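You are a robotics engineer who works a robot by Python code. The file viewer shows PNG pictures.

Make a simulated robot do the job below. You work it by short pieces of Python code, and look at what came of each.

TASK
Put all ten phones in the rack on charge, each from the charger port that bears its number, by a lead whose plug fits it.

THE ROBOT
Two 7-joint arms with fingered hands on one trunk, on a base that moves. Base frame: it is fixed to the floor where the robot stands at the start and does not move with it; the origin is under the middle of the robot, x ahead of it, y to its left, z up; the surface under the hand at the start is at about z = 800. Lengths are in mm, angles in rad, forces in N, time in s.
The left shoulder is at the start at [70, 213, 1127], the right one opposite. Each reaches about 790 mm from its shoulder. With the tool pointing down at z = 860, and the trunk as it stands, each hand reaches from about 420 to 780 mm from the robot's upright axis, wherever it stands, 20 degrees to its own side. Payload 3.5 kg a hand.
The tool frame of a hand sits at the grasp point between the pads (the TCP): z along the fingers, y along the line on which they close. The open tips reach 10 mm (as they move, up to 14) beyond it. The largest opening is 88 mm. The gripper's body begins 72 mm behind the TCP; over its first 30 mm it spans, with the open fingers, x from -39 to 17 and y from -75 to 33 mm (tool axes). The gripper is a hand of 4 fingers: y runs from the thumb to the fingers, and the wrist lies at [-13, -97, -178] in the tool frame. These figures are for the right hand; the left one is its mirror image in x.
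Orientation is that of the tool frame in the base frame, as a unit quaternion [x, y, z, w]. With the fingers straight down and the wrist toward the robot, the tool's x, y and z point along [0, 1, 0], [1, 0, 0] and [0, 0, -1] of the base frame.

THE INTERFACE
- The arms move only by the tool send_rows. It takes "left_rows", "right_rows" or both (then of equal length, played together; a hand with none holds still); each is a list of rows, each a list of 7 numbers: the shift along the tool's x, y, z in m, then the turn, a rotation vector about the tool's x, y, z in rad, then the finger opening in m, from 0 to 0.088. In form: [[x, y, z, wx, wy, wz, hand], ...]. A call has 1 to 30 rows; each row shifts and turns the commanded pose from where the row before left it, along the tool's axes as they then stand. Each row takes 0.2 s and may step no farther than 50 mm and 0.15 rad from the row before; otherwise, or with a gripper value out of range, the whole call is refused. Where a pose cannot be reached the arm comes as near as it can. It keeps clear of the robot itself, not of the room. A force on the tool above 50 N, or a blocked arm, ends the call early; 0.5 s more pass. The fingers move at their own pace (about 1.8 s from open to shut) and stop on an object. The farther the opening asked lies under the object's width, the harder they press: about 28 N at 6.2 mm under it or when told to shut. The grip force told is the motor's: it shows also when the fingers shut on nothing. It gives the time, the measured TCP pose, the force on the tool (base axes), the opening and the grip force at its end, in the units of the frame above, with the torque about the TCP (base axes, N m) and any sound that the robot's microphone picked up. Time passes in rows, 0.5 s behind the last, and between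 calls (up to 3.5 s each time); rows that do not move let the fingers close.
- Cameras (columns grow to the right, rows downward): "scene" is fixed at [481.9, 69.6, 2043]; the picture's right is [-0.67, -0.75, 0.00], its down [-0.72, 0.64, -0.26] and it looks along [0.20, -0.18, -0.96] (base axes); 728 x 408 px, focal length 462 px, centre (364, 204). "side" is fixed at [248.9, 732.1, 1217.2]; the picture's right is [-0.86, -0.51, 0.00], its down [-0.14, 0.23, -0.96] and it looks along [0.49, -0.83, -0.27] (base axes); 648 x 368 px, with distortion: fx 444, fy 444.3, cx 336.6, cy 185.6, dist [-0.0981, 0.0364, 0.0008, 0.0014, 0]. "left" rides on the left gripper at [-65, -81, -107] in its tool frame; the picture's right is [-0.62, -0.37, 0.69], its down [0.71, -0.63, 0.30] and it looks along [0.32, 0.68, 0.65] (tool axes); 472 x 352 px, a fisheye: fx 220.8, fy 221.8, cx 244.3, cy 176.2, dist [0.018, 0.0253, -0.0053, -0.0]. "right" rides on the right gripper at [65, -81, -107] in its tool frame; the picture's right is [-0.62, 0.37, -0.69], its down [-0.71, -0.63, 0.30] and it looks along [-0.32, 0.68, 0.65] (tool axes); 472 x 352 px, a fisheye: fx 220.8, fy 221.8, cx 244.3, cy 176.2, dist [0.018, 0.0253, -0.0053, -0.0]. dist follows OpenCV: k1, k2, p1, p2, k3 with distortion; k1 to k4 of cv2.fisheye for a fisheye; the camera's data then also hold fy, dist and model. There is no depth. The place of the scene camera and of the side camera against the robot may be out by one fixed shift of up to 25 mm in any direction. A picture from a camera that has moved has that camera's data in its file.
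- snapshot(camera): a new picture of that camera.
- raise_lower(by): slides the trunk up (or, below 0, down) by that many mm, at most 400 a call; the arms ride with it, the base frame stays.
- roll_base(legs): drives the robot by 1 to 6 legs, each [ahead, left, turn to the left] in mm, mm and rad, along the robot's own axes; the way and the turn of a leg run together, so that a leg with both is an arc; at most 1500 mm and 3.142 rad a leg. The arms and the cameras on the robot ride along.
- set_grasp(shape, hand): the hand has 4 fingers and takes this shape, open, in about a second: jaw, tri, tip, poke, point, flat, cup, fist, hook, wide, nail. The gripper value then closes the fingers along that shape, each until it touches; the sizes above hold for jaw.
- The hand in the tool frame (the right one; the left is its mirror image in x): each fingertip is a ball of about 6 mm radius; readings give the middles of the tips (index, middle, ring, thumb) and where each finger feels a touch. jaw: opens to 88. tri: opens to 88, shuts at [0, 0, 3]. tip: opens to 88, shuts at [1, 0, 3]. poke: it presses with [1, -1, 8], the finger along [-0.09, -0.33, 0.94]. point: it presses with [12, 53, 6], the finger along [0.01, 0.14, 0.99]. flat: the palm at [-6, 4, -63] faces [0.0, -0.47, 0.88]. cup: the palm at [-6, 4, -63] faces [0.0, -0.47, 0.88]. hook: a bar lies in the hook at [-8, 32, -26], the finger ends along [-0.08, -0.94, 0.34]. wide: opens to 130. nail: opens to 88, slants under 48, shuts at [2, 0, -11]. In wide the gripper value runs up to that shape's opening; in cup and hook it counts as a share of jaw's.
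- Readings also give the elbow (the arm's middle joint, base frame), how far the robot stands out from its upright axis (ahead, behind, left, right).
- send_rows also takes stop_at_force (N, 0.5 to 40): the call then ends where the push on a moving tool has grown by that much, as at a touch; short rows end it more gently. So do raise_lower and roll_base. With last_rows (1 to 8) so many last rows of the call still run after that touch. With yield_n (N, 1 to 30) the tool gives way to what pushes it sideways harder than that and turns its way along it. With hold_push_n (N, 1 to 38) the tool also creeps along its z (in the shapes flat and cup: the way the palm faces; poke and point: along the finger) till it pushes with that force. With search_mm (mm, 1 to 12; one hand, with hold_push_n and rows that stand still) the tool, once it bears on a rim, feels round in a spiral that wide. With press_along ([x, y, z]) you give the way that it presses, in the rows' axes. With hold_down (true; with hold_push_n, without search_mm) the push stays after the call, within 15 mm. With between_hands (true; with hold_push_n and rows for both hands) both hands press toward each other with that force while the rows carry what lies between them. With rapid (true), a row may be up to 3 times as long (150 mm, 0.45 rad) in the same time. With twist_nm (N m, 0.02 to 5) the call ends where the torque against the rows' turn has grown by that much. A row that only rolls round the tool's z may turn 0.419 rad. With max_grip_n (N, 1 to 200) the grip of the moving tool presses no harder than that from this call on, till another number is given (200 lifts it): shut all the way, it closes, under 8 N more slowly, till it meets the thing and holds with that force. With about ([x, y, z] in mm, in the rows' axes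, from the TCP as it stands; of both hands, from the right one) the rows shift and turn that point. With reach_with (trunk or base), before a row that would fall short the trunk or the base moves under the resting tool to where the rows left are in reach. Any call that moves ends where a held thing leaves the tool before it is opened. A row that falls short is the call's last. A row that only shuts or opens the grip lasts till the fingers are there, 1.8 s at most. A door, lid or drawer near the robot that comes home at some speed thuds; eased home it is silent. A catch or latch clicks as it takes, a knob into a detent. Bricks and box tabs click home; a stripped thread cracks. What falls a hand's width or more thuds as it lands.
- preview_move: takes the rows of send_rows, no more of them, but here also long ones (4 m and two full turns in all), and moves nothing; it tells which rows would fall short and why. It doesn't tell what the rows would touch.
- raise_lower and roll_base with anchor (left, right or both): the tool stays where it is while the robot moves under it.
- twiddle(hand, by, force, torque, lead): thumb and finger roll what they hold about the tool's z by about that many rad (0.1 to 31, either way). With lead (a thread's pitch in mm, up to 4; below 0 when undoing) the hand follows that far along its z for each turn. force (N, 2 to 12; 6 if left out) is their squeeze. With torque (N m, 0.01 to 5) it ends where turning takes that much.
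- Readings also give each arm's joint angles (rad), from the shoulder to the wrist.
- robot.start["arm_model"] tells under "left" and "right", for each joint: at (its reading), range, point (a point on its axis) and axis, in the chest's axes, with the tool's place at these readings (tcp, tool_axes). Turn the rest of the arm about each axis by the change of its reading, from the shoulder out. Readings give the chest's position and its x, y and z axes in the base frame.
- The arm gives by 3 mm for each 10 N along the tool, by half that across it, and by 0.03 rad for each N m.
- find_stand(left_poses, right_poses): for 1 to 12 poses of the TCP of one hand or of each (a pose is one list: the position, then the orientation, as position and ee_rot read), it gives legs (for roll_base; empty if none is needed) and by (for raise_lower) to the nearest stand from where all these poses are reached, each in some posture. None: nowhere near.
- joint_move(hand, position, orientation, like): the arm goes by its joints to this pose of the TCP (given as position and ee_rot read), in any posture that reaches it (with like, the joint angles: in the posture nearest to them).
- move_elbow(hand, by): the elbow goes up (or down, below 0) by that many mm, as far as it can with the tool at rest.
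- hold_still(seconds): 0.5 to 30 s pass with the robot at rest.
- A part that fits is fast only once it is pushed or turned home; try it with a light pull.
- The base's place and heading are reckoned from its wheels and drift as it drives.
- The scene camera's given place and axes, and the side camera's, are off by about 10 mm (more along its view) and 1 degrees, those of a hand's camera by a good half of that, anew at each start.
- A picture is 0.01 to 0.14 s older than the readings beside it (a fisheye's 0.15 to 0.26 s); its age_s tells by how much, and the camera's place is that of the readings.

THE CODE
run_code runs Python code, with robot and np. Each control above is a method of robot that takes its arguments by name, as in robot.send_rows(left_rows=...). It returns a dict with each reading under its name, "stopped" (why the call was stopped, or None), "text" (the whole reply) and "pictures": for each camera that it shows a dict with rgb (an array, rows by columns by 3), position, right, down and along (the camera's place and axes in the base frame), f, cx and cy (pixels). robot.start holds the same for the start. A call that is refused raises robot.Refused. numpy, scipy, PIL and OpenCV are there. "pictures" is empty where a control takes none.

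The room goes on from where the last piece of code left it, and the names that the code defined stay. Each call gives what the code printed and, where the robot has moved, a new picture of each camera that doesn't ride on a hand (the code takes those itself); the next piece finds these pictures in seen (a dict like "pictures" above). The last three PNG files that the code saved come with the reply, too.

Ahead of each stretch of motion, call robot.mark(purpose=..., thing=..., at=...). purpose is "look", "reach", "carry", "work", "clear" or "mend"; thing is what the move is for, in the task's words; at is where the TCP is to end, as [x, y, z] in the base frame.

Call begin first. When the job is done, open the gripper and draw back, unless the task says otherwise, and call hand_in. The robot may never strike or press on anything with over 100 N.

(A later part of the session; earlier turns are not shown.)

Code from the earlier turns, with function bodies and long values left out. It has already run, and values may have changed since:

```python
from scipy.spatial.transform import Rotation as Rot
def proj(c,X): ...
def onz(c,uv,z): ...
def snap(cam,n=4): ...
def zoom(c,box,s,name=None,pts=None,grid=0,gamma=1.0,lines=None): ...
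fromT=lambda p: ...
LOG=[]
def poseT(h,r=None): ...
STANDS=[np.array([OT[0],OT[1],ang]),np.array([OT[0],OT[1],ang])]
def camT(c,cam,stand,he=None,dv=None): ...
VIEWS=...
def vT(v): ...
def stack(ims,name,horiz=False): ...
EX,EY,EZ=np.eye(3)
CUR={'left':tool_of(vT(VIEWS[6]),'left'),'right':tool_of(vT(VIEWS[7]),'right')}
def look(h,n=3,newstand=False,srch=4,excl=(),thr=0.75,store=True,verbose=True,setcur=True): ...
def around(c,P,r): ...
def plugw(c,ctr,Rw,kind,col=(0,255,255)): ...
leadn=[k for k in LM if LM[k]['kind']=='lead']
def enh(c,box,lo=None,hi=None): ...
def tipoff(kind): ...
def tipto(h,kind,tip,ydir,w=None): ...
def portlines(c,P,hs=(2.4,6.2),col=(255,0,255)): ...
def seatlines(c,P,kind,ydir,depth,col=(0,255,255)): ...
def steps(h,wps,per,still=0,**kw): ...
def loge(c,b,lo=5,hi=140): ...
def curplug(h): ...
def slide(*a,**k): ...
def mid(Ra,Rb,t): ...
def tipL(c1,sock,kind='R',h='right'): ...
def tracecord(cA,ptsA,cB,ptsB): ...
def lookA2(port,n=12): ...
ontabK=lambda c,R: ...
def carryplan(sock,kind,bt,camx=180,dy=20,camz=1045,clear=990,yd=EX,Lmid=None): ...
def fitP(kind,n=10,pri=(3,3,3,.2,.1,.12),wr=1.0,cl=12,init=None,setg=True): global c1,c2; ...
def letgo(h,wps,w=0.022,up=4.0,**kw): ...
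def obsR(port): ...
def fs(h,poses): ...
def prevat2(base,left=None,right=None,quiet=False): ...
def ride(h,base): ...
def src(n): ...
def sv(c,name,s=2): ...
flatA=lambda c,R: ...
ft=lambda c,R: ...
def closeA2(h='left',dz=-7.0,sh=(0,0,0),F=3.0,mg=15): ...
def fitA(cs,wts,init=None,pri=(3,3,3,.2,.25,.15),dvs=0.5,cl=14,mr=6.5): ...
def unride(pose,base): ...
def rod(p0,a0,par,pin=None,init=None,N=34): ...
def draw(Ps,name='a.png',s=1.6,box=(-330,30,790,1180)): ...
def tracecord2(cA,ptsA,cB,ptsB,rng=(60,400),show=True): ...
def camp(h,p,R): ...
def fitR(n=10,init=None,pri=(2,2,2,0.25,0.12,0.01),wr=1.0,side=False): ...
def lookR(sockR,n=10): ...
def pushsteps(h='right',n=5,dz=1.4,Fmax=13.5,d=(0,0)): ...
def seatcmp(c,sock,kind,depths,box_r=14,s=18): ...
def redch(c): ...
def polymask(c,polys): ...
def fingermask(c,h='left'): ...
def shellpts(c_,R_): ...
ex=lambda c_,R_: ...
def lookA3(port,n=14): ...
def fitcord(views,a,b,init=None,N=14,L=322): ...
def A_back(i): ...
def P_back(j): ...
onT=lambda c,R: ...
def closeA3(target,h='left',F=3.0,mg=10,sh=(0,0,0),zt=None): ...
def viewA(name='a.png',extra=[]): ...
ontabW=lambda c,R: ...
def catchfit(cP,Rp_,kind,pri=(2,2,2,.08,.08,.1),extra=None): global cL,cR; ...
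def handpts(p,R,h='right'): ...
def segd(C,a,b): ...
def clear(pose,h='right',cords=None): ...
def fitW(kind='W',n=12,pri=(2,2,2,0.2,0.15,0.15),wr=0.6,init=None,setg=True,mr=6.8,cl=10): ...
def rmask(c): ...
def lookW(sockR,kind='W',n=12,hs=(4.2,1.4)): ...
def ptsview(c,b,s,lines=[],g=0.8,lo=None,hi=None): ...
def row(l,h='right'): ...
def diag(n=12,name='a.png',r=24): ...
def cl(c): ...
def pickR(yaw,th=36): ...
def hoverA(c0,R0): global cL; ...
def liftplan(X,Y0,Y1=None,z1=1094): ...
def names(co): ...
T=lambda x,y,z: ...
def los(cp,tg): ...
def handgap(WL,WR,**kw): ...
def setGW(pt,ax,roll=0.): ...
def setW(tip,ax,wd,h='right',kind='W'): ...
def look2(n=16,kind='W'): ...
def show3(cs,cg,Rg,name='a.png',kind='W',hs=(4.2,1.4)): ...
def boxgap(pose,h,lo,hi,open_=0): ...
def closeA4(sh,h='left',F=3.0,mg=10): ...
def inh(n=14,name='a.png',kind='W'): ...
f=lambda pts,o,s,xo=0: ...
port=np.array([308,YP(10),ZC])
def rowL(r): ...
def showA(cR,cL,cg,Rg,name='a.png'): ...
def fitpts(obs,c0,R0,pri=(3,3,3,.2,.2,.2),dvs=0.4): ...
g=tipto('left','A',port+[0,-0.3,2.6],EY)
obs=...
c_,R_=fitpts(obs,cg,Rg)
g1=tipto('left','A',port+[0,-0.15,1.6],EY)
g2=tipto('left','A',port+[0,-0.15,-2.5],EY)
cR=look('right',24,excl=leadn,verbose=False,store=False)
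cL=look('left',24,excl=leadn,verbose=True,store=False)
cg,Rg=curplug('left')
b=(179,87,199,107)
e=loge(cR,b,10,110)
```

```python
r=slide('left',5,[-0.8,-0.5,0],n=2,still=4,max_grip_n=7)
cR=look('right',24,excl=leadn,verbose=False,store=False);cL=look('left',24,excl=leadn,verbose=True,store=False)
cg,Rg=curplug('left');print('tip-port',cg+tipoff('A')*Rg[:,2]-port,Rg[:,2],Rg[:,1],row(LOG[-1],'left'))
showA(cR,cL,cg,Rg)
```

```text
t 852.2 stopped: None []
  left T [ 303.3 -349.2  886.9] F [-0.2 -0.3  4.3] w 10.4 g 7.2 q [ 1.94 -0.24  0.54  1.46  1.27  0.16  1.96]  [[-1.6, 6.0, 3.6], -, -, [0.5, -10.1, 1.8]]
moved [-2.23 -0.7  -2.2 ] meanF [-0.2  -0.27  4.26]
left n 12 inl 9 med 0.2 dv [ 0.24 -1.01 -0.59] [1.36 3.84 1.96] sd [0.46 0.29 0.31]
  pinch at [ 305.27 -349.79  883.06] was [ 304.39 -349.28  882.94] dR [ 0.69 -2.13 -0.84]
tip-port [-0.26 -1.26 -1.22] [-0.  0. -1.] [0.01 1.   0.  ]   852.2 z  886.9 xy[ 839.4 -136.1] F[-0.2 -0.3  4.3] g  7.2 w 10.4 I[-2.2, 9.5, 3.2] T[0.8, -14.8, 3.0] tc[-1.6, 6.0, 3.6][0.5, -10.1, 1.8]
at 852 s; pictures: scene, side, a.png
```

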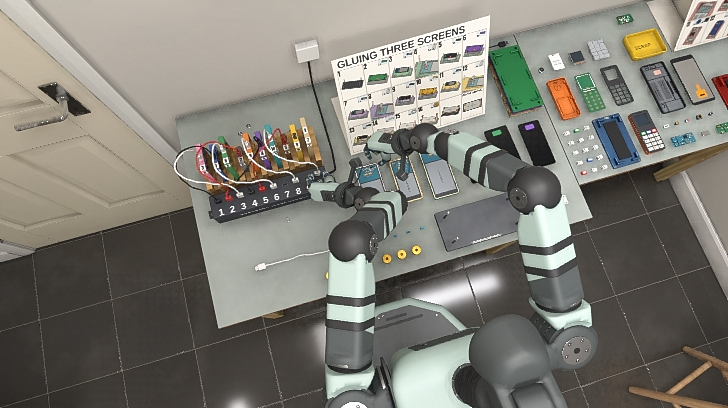

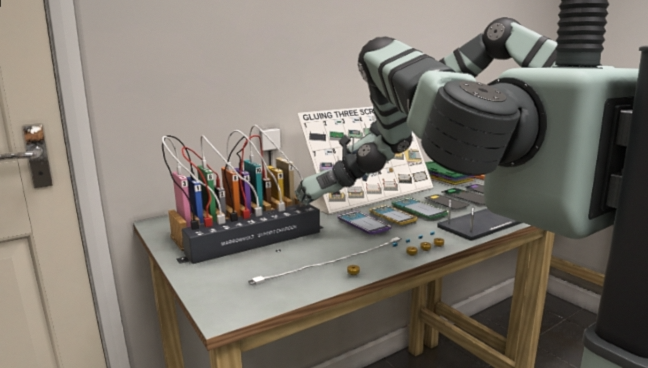

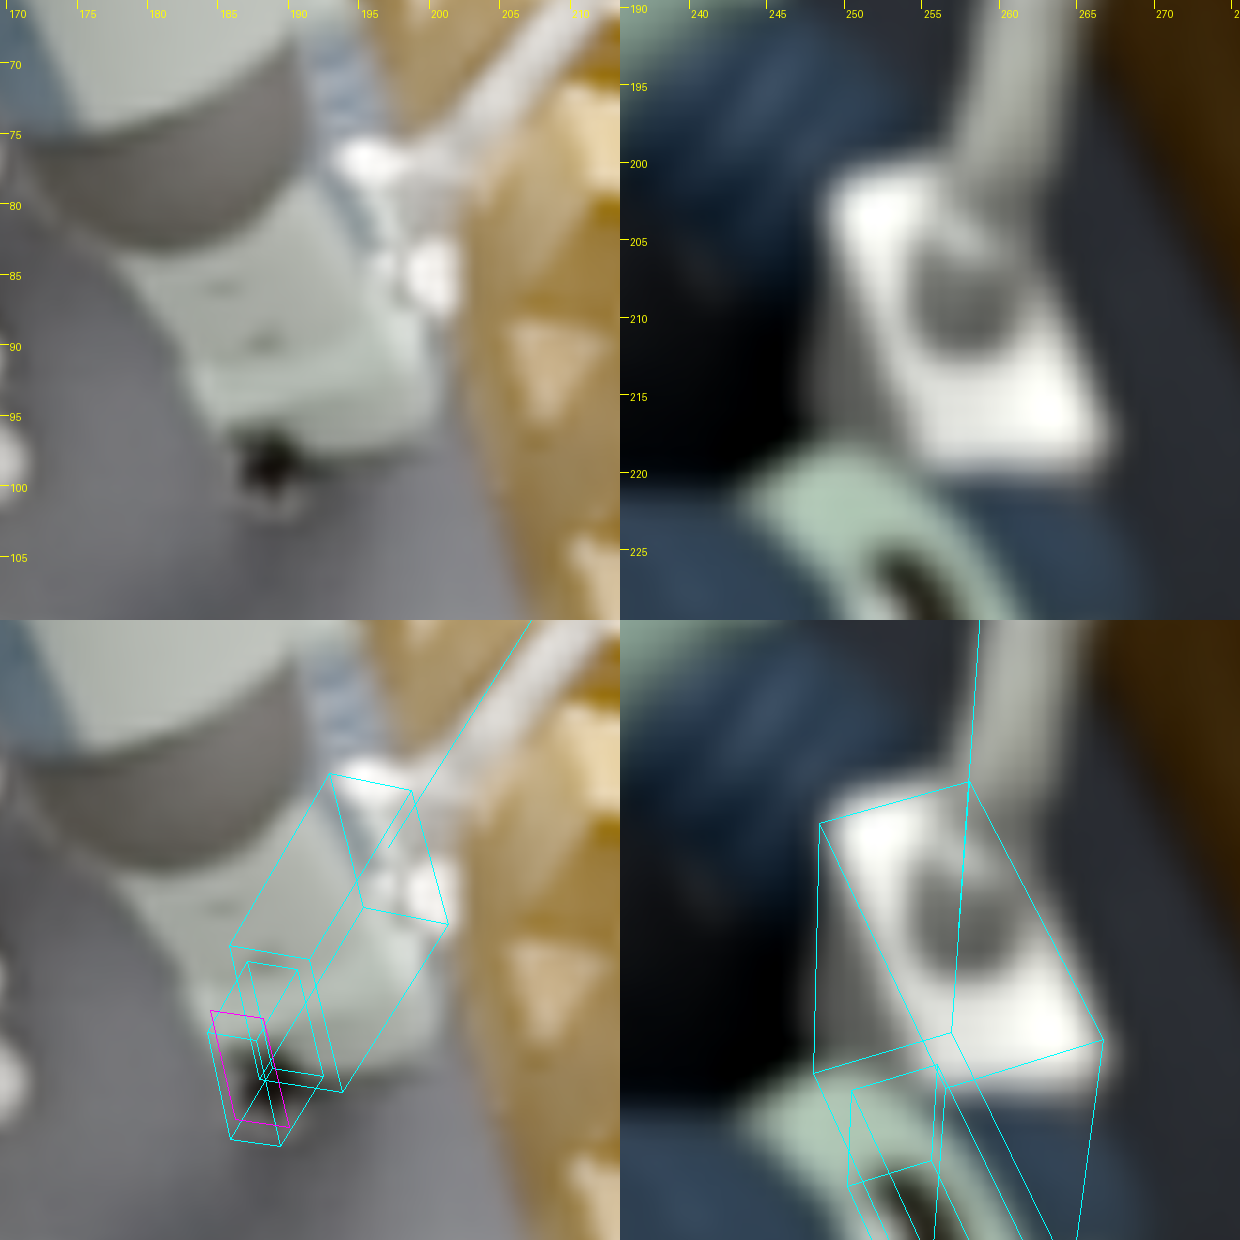

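```python
r=slide('left',1.3,[0.3,-1.6,0],n=3,still=3,max_grip_n=7)
cR=look('right',24,excl=leadn,verbose=False,store=False);cL=look('left',24,excl=leadn,verbose=True,store=False)
cg,Rg=curplug('left');print('tip-port',cg+tipoff('A')*Rg[:,2]-port,Rg[:,2],Rg[:,1],row(LOG[-1],'left'))
showA(cR,cL,cg,Rg)
```

```text
t 854.0 stopped: None []
  left T [ 305.1 -349.6  887.8] F [-0.3  0.5  1.5] w 10.3 g 3.2 q [ 1.95 -0.24  0.54  1.45  1.27  0.15  1.96]  [[-0.1, 6.1, 4.0], -, -, [0.7, -9.1, 2.8]]
moved [ 1.88 -0.38  0.9 ] meanF [-0.27  0.49  1.52]
left n 12 inl 9 med 0.22 dv [-1.3  -0.21 -2.2 ] [1.84 1.12 1.75] sd [0.46 0.29 0.31]
  pinch at [ 306.1  -350.43  884.18] was [ 307.15 -350.17  883.96] dR [-0.06  2.01  0.36]
tip-port [ 0.52 -1.9  -0.11] [-0.  0. -1.] [0.01 1.   0.  ]   854.0 z  887.8 xy[ 840.9 -137.3] F[-0.3  0.5  1.5] g  3.2 w 10.3 I[-1.2, 9.4, 3.6] T[0.8, -13.9, 3.2] tc[-0.1, 6.1, 4.0][0.7, -9.1, 2.8]
at 854 s; pictures: scene, side, a.png
```

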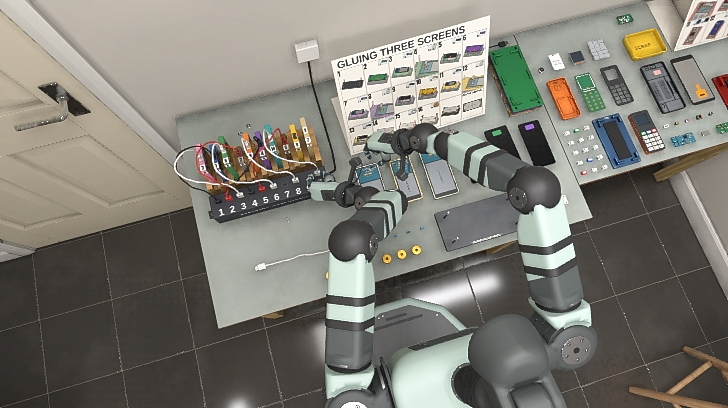

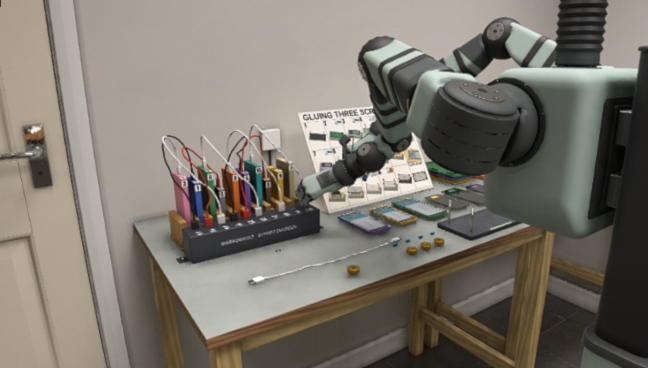

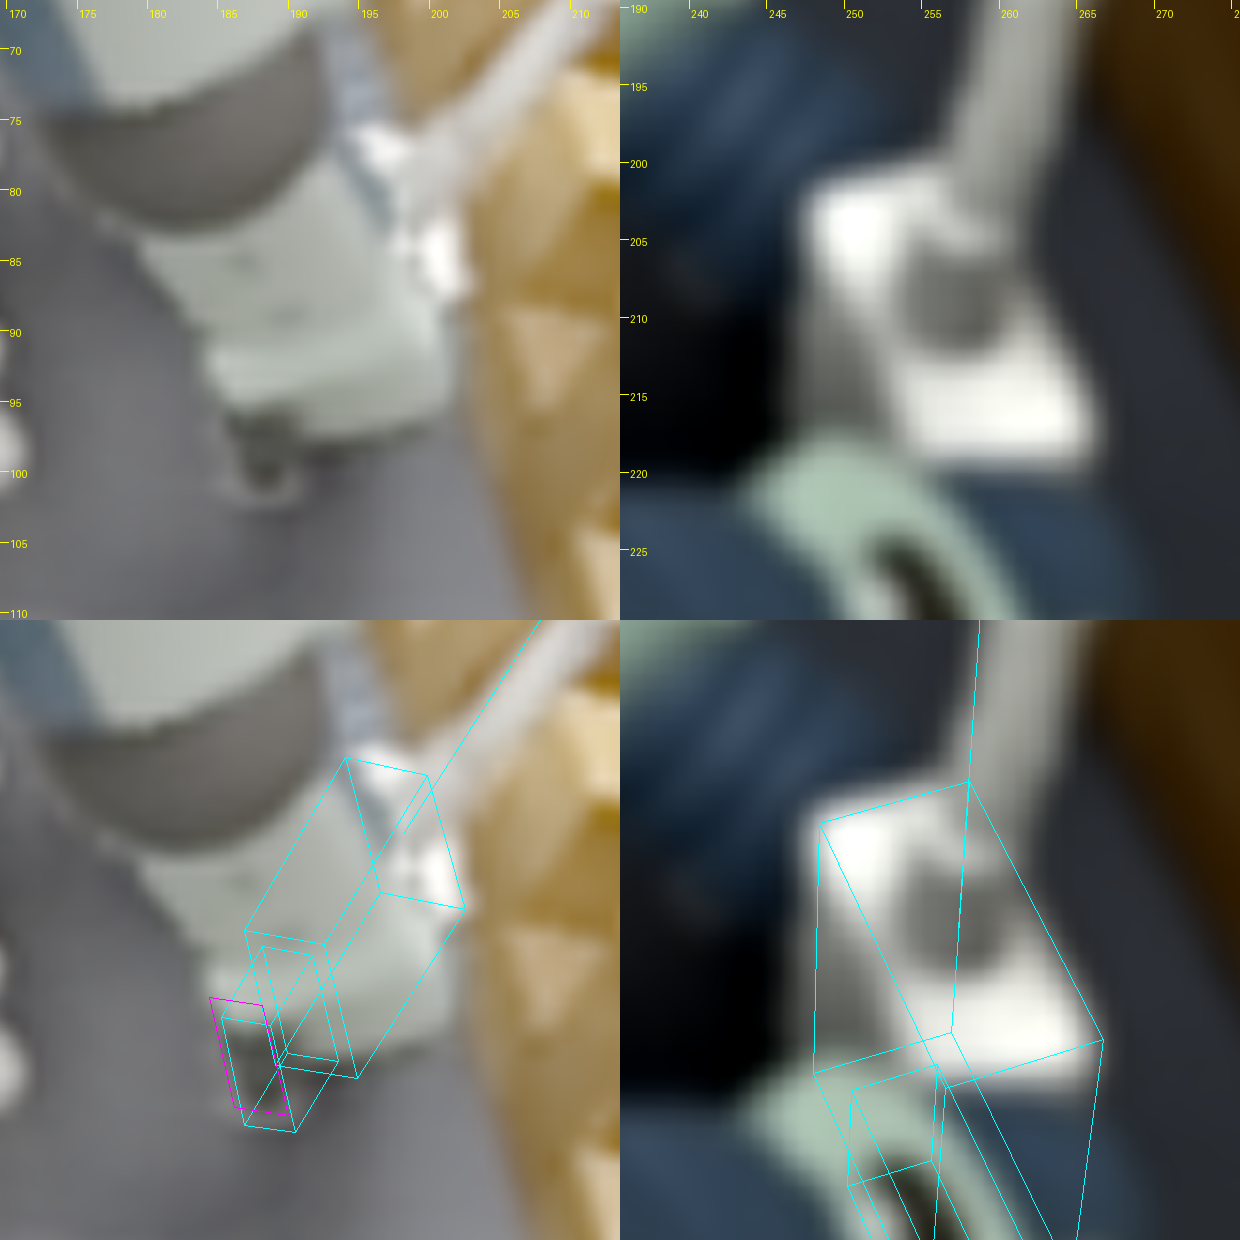

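```python
r=slide('left',6.5,[-0.5,0.9,0],n=5,still=2,max_grip_n=10)
cR=look('right',24,excl=leadn,verbose=False,store=False);cL=look('left',24,excl=leadn,verbose=True,store=False)
cg,Rg=curplug('left');print('tip-port',cg+tipoff('A')*Rg[:,2]-port,Rg[:,2],Rg[:,1],row(LOG[-1],'left'))
showA(cR,cL,cg,Rg)
```

```text
t 855.5 stopped: None []
  left T [ 303.8 -349.6  882.8] F [-0.4  0.   4.8] w 10.3 g 9.7 q [ 1.93 -0.24  0.53  1.45  1.27  0.16  1.96]  [[-0.3, 5.3, 3.7], -, -, [0.3, -10.8, 2.0]]
moved [-1.34 -0.02 -5.  ] meanF [-0.37  0.    4.83]
left n 13 inl 9 med 0.21 dv [ 0.18  0.35 -0.1 ] [1.37 2.6  0.47] sd [0.43 0.28 0.3 ]
  pinch at [ 305.49 -350.12  880.67] was [ 304.76 -350.45  879.18] dR [ 0.45 -1.82 -0.03]
tip-port [-0.04 -1.58 -3.61] [-0.  0. -1.] [0.01 1.   0.  ]   855.5 z  882.8 xy[ 839.7 -136.7] F[-0.4  0.   4.8] g  9.7 w 10.3 I[-0.8, 9.1, 3.6] T[-0.2, -13.4, 2.5] tc[-0.3, 5.3, 3.7][0.3, -10.8, 2.0]
at 856 s; pictures: scene, side, a.png
```

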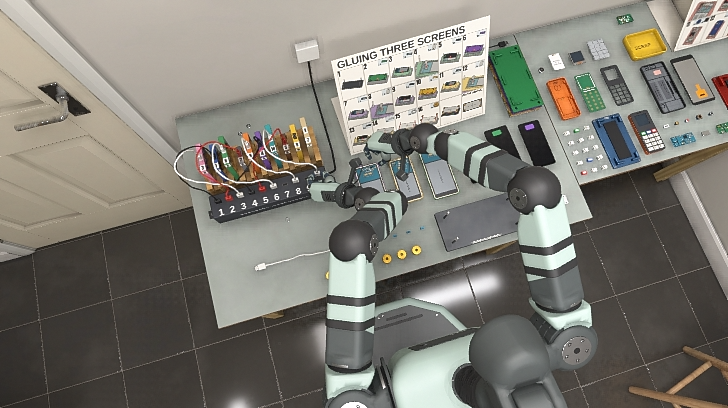

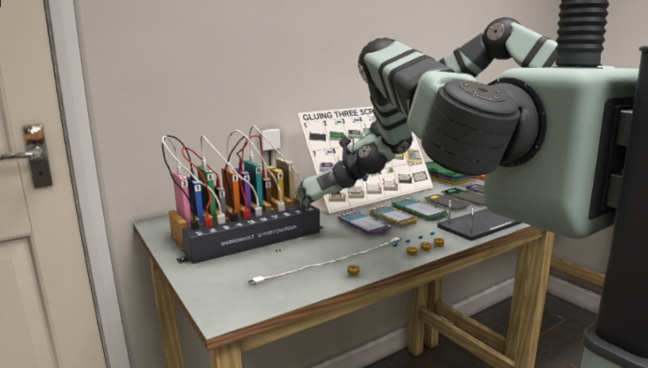

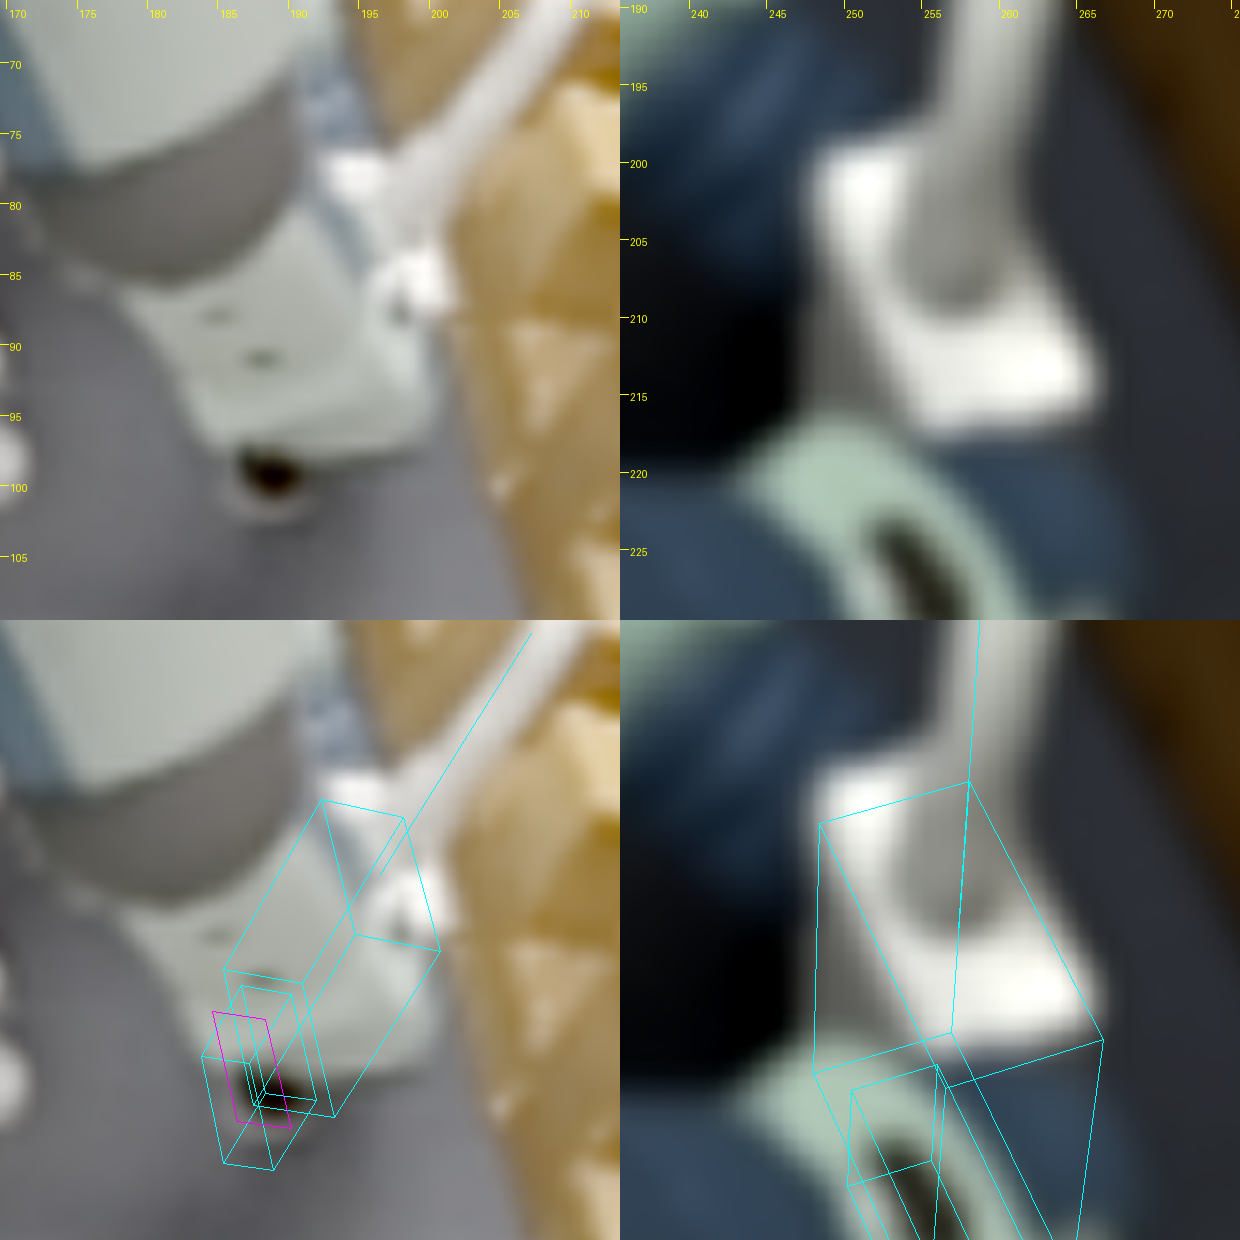

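```python
r=slide('left',11,[0,1.0,0],n=2,still=3,max_grip_n=21)
print(row(LOG[-1],'left'))
z=poseT('left')[0][2]
if z<881.8:
    r=slide('left',16,[0,0,0],n=2,still=8,max_grip_n=27);print(row(LOG[-1],'left'))
cR=look('right',24,excl=leadn,verbose=False,store=False);cL=look('left',24,excl=leadn,verbose=True,store=False)
b=around(cR,port+[0,0,12],22);e=enh(cR,b);s=620/(b[2]-b[0])
r1=stack([zoom(e,b,s,grid=5,gamma=1),zoom(e,b,s,gamma=1,lines=seatlines(cR,port,'A',EY,8.5))],None)
b=(236,190,276,230);e=enh(cL,b);s=620/40
r2=stack([zoom(e,b,s,grid=5,gamma=1),zoom(e,b,s,gamma=1,lines=seatlines(cL,port,'A',EY,8.5))],None)
stack([r1,r2],'a.png',True)
```

```text
t 856.9 stopped: None []
  left T [ 304.6 -348.6  881.4] F [-1.2 -0.3  8.2] w 9.1 g 21.6 q [ 1.92 -0.24  0.53  1.45  1.27  0.17  1.97]  [[-0.7, 6.3, 2.8], -, -, [-1.1, -9.7, 1.8]]
moved [ 0.84  0.99 -1.4 ] meanF [-1.24 -0.31  8.2 ]
  856.9 z  881.4 xy[ 840.9 -136.2] F[-1.2 -0.3  8.2] g 21.6 w  9.1 I[-1.2, 7.8, 3.5] T[-0.8, -13.3, 1.2] tc[-0.7, 6.3, 2.8][-1.1, -9.7, 1.8]
t 859.0 stopped: None ['heard: snap']
  left T [ 304.1 -348.7  874.2] F [-1.2 -0.6 12.5] w 8.4 g 27.2 q [ 1.9  -0.24  0.52  1.43  1.27  0.18  1.97]  [[-0.7, 5.9, 3.3], -, -, [-0.1, -10.4, 1.8]]
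moved [-0.49 -0.14 -7.2 ] meanF [-1.23 -0.58 12.51]
  859.0 z  874.2 xy[ 840.4 -136.1] F[-1.2 -0.6 12.5] g 27.2 w  8.4 I[-1.2, 7.8, 3.5] T[0.1, -13.7, 2.0] tc[-0.7, 5.9, 3.3][-0.1, -10.4, 1.8]
left n 13 inl 11 med 0.23 dv [ 0.13 -0.07  0.14] [1.24 6.1  3.16] sd [0.43 0.27 0.29]
  pinch at [ 305.6  -348.59  871.89] was [ 305.84 -349.26  872.07] dR [-0.08 -5.26  0.83]
at 859 s; pictures: scene, side, a.png
```

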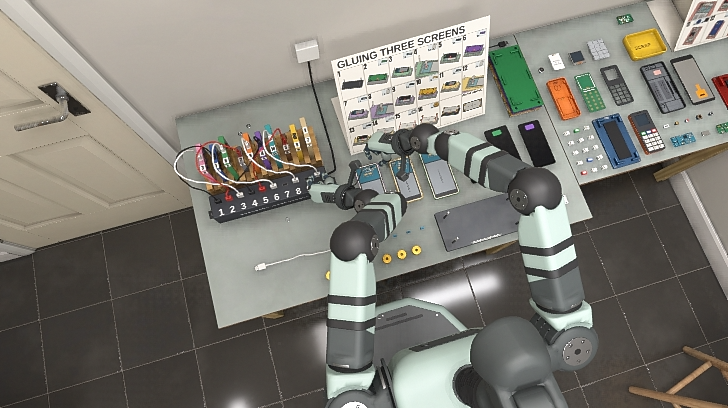

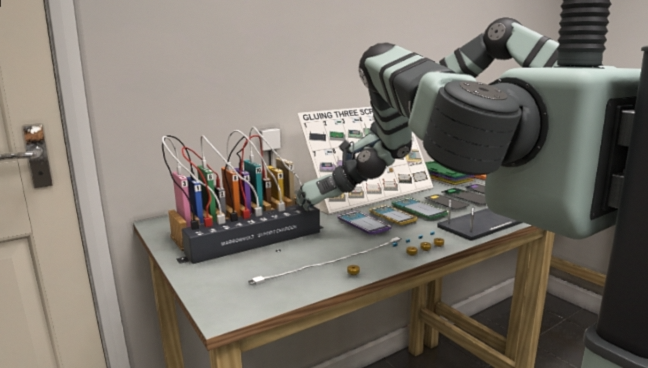

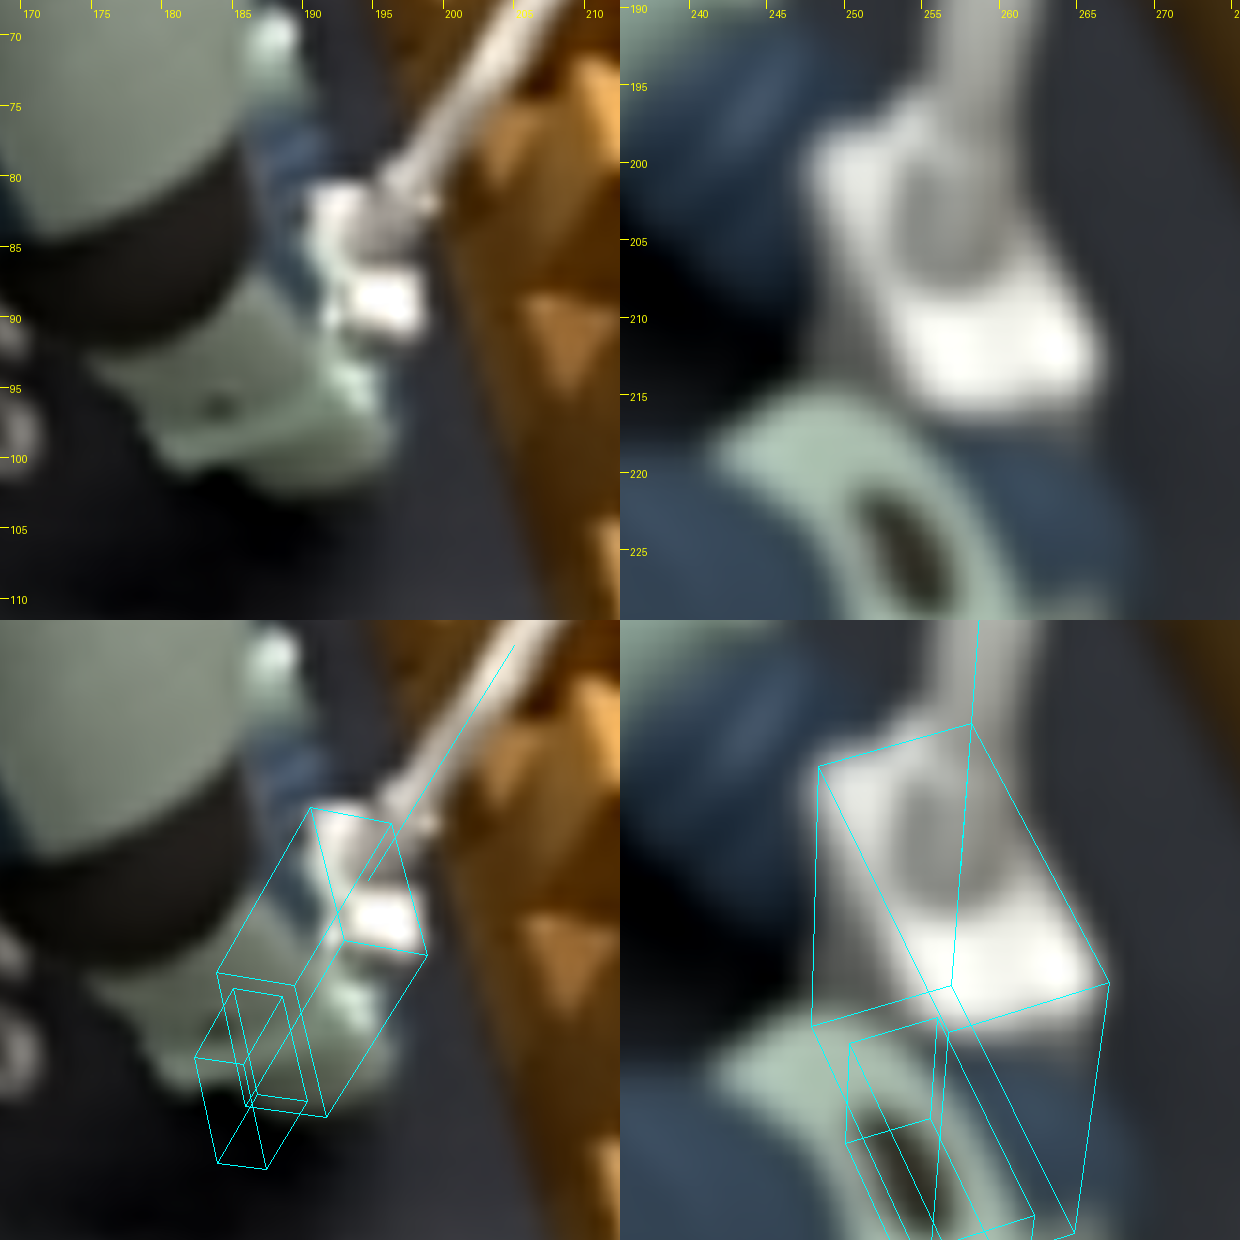

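```python
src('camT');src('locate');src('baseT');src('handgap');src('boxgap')
s=snap('scene',24);cs=camT(s) if 'camT' in globals() else None
```

```text
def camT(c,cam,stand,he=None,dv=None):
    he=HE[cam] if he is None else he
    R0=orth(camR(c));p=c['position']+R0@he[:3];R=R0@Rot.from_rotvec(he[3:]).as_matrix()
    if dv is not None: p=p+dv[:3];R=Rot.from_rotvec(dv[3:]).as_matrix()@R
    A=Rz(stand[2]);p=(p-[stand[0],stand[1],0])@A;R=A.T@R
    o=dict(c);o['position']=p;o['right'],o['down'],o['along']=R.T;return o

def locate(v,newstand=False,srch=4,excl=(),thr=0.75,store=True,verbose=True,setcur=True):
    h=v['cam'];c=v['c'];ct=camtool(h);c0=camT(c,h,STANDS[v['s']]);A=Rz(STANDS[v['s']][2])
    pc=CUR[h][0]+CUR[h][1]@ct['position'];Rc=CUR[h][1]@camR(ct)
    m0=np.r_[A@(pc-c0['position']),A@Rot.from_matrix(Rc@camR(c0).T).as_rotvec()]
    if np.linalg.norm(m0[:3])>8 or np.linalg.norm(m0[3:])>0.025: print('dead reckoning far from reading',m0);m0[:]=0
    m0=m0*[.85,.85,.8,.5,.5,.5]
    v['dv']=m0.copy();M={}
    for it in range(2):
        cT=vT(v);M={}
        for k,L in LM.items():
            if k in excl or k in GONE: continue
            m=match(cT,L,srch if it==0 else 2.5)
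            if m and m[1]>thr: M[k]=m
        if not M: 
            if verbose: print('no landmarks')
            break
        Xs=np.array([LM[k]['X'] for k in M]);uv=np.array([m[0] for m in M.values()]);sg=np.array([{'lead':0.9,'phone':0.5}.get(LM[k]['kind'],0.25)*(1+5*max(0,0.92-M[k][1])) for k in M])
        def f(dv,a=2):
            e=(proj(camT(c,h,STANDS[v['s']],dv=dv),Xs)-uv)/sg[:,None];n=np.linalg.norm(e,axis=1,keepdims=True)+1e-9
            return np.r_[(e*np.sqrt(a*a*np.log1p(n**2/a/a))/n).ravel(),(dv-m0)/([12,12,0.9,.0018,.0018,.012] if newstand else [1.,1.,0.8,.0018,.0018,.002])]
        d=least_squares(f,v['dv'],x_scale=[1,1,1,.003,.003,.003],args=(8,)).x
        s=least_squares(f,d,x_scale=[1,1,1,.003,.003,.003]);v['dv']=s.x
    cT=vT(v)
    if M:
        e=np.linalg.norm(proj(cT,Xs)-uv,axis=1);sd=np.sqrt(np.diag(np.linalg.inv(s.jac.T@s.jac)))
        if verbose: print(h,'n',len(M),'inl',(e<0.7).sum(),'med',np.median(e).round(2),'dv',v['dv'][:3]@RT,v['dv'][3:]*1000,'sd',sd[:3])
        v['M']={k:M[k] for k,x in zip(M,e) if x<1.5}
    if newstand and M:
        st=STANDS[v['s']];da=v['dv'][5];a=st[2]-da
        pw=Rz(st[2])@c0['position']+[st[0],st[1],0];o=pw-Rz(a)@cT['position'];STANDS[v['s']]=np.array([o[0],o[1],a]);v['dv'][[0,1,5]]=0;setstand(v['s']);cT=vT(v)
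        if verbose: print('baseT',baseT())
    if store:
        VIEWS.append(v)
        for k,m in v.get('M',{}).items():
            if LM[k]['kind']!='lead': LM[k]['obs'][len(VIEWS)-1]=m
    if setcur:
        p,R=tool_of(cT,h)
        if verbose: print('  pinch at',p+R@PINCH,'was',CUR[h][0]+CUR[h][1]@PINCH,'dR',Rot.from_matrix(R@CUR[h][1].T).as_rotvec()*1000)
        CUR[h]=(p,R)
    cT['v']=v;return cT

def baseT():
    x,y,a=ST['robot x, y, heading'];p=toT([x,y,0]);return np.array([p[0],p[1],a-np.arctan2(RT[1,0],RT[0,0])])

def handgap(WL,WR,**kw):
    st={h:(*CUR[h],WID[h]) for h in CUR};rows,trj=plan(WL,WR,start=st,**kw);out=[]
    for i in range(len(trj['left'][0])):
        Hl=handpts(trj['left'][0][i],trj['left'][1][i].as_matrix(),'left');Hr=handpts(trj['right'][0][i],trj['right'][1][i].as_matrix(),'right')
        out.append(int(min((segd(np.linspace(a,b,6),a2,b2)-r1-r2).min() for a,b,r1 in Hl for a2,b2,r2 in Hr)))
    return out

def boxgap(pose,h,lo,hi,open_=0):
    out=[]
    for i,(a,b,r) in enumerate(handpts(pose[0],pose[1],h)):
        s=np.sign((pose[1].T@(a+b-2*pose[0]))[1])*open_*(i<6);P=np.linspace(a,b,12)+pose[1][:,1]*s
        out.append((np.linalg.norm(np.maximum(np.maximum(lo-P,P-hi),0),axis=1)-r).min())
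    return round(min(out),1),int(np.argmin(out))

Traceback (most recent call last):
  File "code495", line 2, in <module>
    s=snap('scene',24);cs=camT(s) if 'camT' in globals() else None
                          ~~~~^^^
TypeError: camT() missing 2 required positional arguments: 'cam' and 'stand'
at 859 s; pictures: none, as the robot has not moved
```

```python
print(STANDS[0],VIEWS[0]['cam'],[ (i,v['cam'],v['s']) for i,v in enumerate(VIEWS)][:12],len(VIEWS))
cs=camT(s,'scene',STANDS[0]);sd_=camT(snap('side',16),'side',STANDS[0])
print(cs['position'],sd_['position'],proj(cs,[[584,-1010,804],[308,-350,862]]))
b=(440,20,560,125)
stack([zoom(cs,b,9,grid=10,gamma=0.8)],'a.png',True)
b=(320,0,560,180)
stack([zoom(cs,b,5,grid=20,gamma=0.9)],'b.png',True)
```

```text
[724.23 338.25  -0.44] scene [(0, 'scene', 0), (1, 'side', 0), (2, 'left', 0), (3, 'right', 0), (4, 'left', 1), (5, 'right', 1), (6, 'left', 1), (7, 'right', 1), (8, 'left', 1), (9, 'right', 1), (10, 'right', 1), (11, 'right', 1)] 61
[-107.92 -335.19 2050.7 ] [-599.39  157.84 1212.94] [[501.29  45.13]
 [316.98 175.21]]
at 859 s; pictures: a.png, b.png
```

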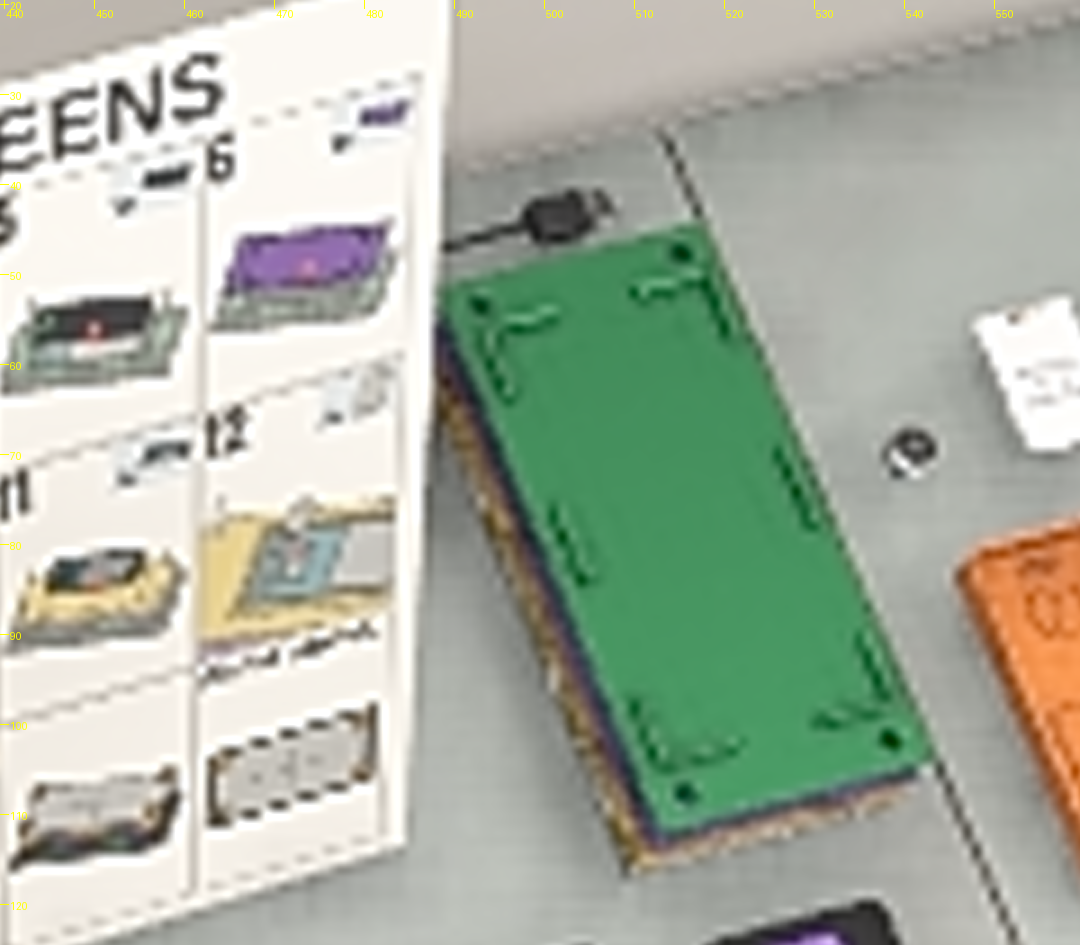

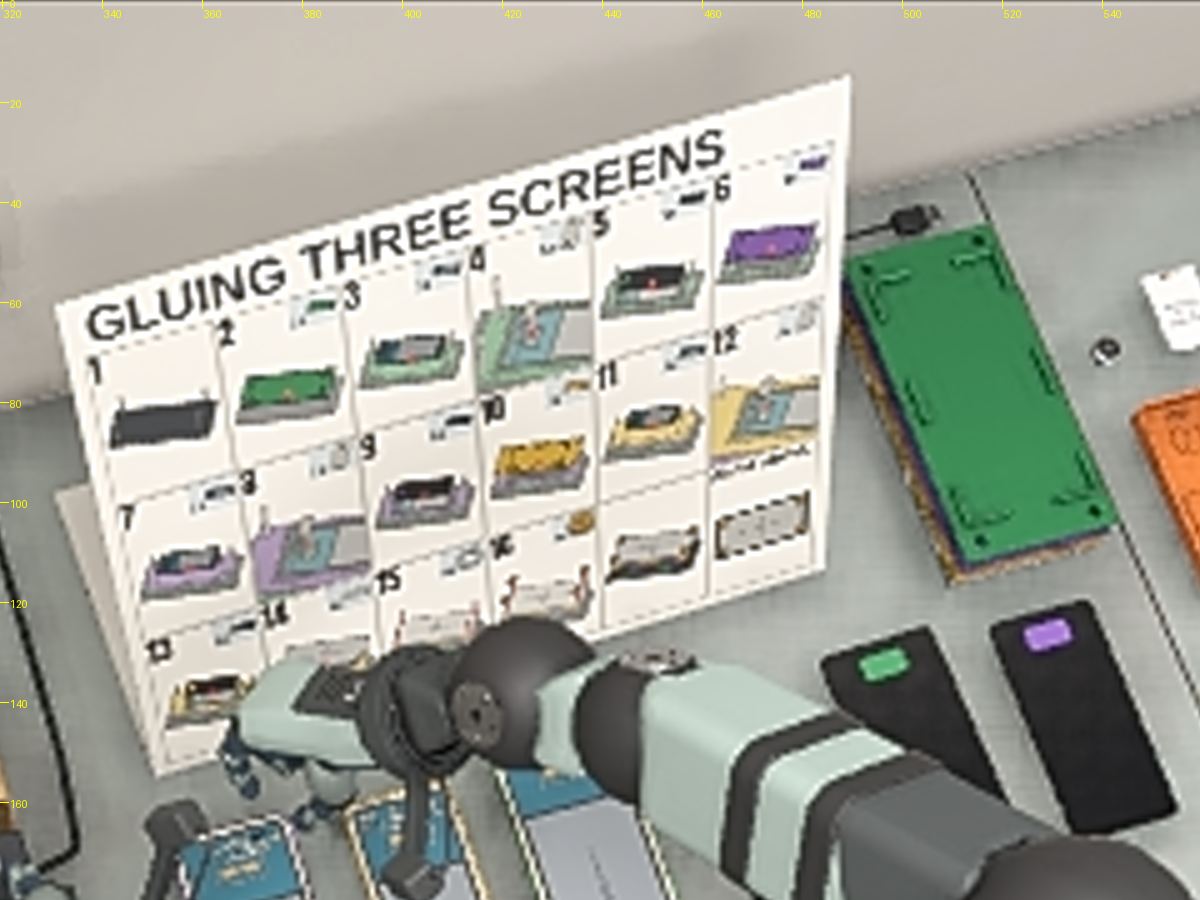

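```python
cs=vT(VIEWS[0]);cs['rgb']=s['rgb'];sd0=vT(VIEWS[1]);sd0['rgb']=sd_['rgb']
print(cs['position'])
def oz(uv,z): return np.round(onz(cs,uv,z),1)
for n,uv,z in [('wall',(500,36.7),800.6),('wall2',(513.3,33.8),800.6),('wall3',(322,80),800.6),('A',(501.5,43.6),805),('Arear',(497.6,44.8),805),('shelltip',(507.5,41.8),805),('cord',(489,46.9),803),('gfl',(509,116.3),800.6),('signFL',(351,154.6),800.6),('signFR',(484.3,113.5),800.6),('baseRL',(330.5,98.5),803),('seam',(560,150),800.6)]: print(n,oz(uv,z))
for z in (820,825,830,835):
    print(z,[oz(uv,z)[0][:2] if np.ndim(oz(uv,z))>1 else oz(uv,z)[:2] for uv in [(488.5,51.8),(517,44.5),(543,104),(512,112)]])
for z in (1000,1030,1050,1080):
    print(z,[np.ravel(oz(uv,z))[:2] for uv in [(331,61),(489.3,15)]])
b=(285,90,460,230)
stack([zoom(sd0,b,6,grid=10,gamma=0.9)],'a.png',True)
```

```text
[-107.65 -335.06 2050.7 ]
wall [[  615.6 -1018.6   800.6]]
wall2 [[  614.3 -1062.9   800.6]]
wall3 [[ 619.  -442.6  800.6]]
A [[  588.7 -1011.9   805. ]]
Arear [[ 587.9 -998.6  805. ]]
shelltip [[  589.7 -1032.3   805. ]]
cord [[ 589.2 -971.1  803. ]]
gfl [[ 352.2 -947.5  800.6]]
signFL [[ 363.6 -461.   800.6]]
signFR [[ 380.9 -879.3  800.6]]
baseRL [[ 551.2 -450.9  803. ]]
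seam [[  210.4 -1053.4   800.6]]
820 [array([ 564.1, -954.9]), array([  564.5, -1048.9]), array([  354.9, -1050.1]), array([ 355.6, -951.5])]
825 [array([ 561.3, -952.4]), array([  561.8, -1046. ]), array([  353. , -1047.2]), array([ 353.7, -949. ])]
830 [array([ 558.6, -949.9]), array([  559. , -1043.1]), array([  351.1, -1044.3]), array([ 351.9, -946.5])]
835 [array([ 555.9, -947.4]), array([  556.3, -1040.2]), array([  349.3, -1041.4]), array([ 350., -944.])]
1000 [array([ 549.6, -461.8]), array([ 570.6, -905.5])]
1030 [array([ 530.9, -458.2]), array([ 551.2, -889.2])]
1050 [array([ 518.4, -455.8]), array([ 538.3, -878.4])]
1080 [array([ 499.6, -452.2]), array([ 518.9, -862.1])]
at 859 s; pictures: a.png
```

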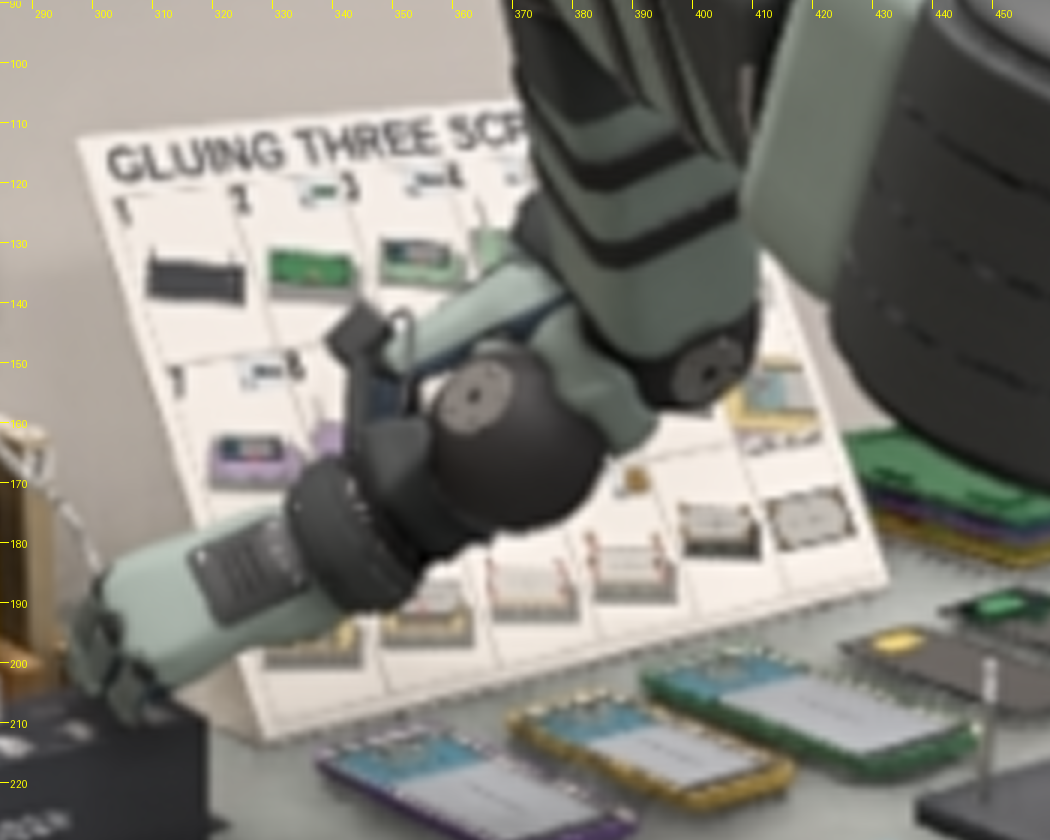

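```python
print('coin',oz((540.5,69.5),803),'white',oz((548,54),803),oz((558,52),803),'orange',oz((546,83),812))
for z in (0,250,450): print('stool',z,[np.ravel(oz(uv,z))[:2] for uv in [(629,389),(655,400),(684,350),(728,370),(700,400)]])
print('leg',oz((657,175),0),oz((657,175),200))
stack([zoom(cs,(285,30,335,80),12,grid=5,gamma=1.2),zoom(sd0,(250,115,300,165),12,grid=5,gamma=1.2)],'a.png',True)
stack([zoom(cs,(428,0,728,408),2.6,grid=20,gamma=0.7)],'b.png',True)
```

```text
coin [[  472.1 -1096.8   803. ]] white [[  516.3 -1139.9   803. ]] [[  514.5 -1172.9   803. ]] orange [[  420.6 -1090.1   812. ]]
stool 0 [array([ -664. , -1376.9]), array([ -734.5, -1464. ]), array([ -588.1, -1673.3]), array([ -715.5, -1818.5]), array([ -788.7, -1647. ])]
stool 250 [array([ -596.2, -1249.9]), array([ -658.1, -1326.3]), array([ -529.6, -1510.1]), array([ -641.4, -1637.7]), array([ -705.7, -1487. ])]
stool 450 [array([ -541.9, -1148.3]), array([ -597. , -1216.2]), array([ -482.7, -1379.6]), array([ -582.2, -1493. ]), array([ -639.2, -1359.1])]
leg [[  168.9 -1911.8     0. ]] [[  141.9 -1758.    200. ]]
at 859 s; pictures: a.png, b.png
```

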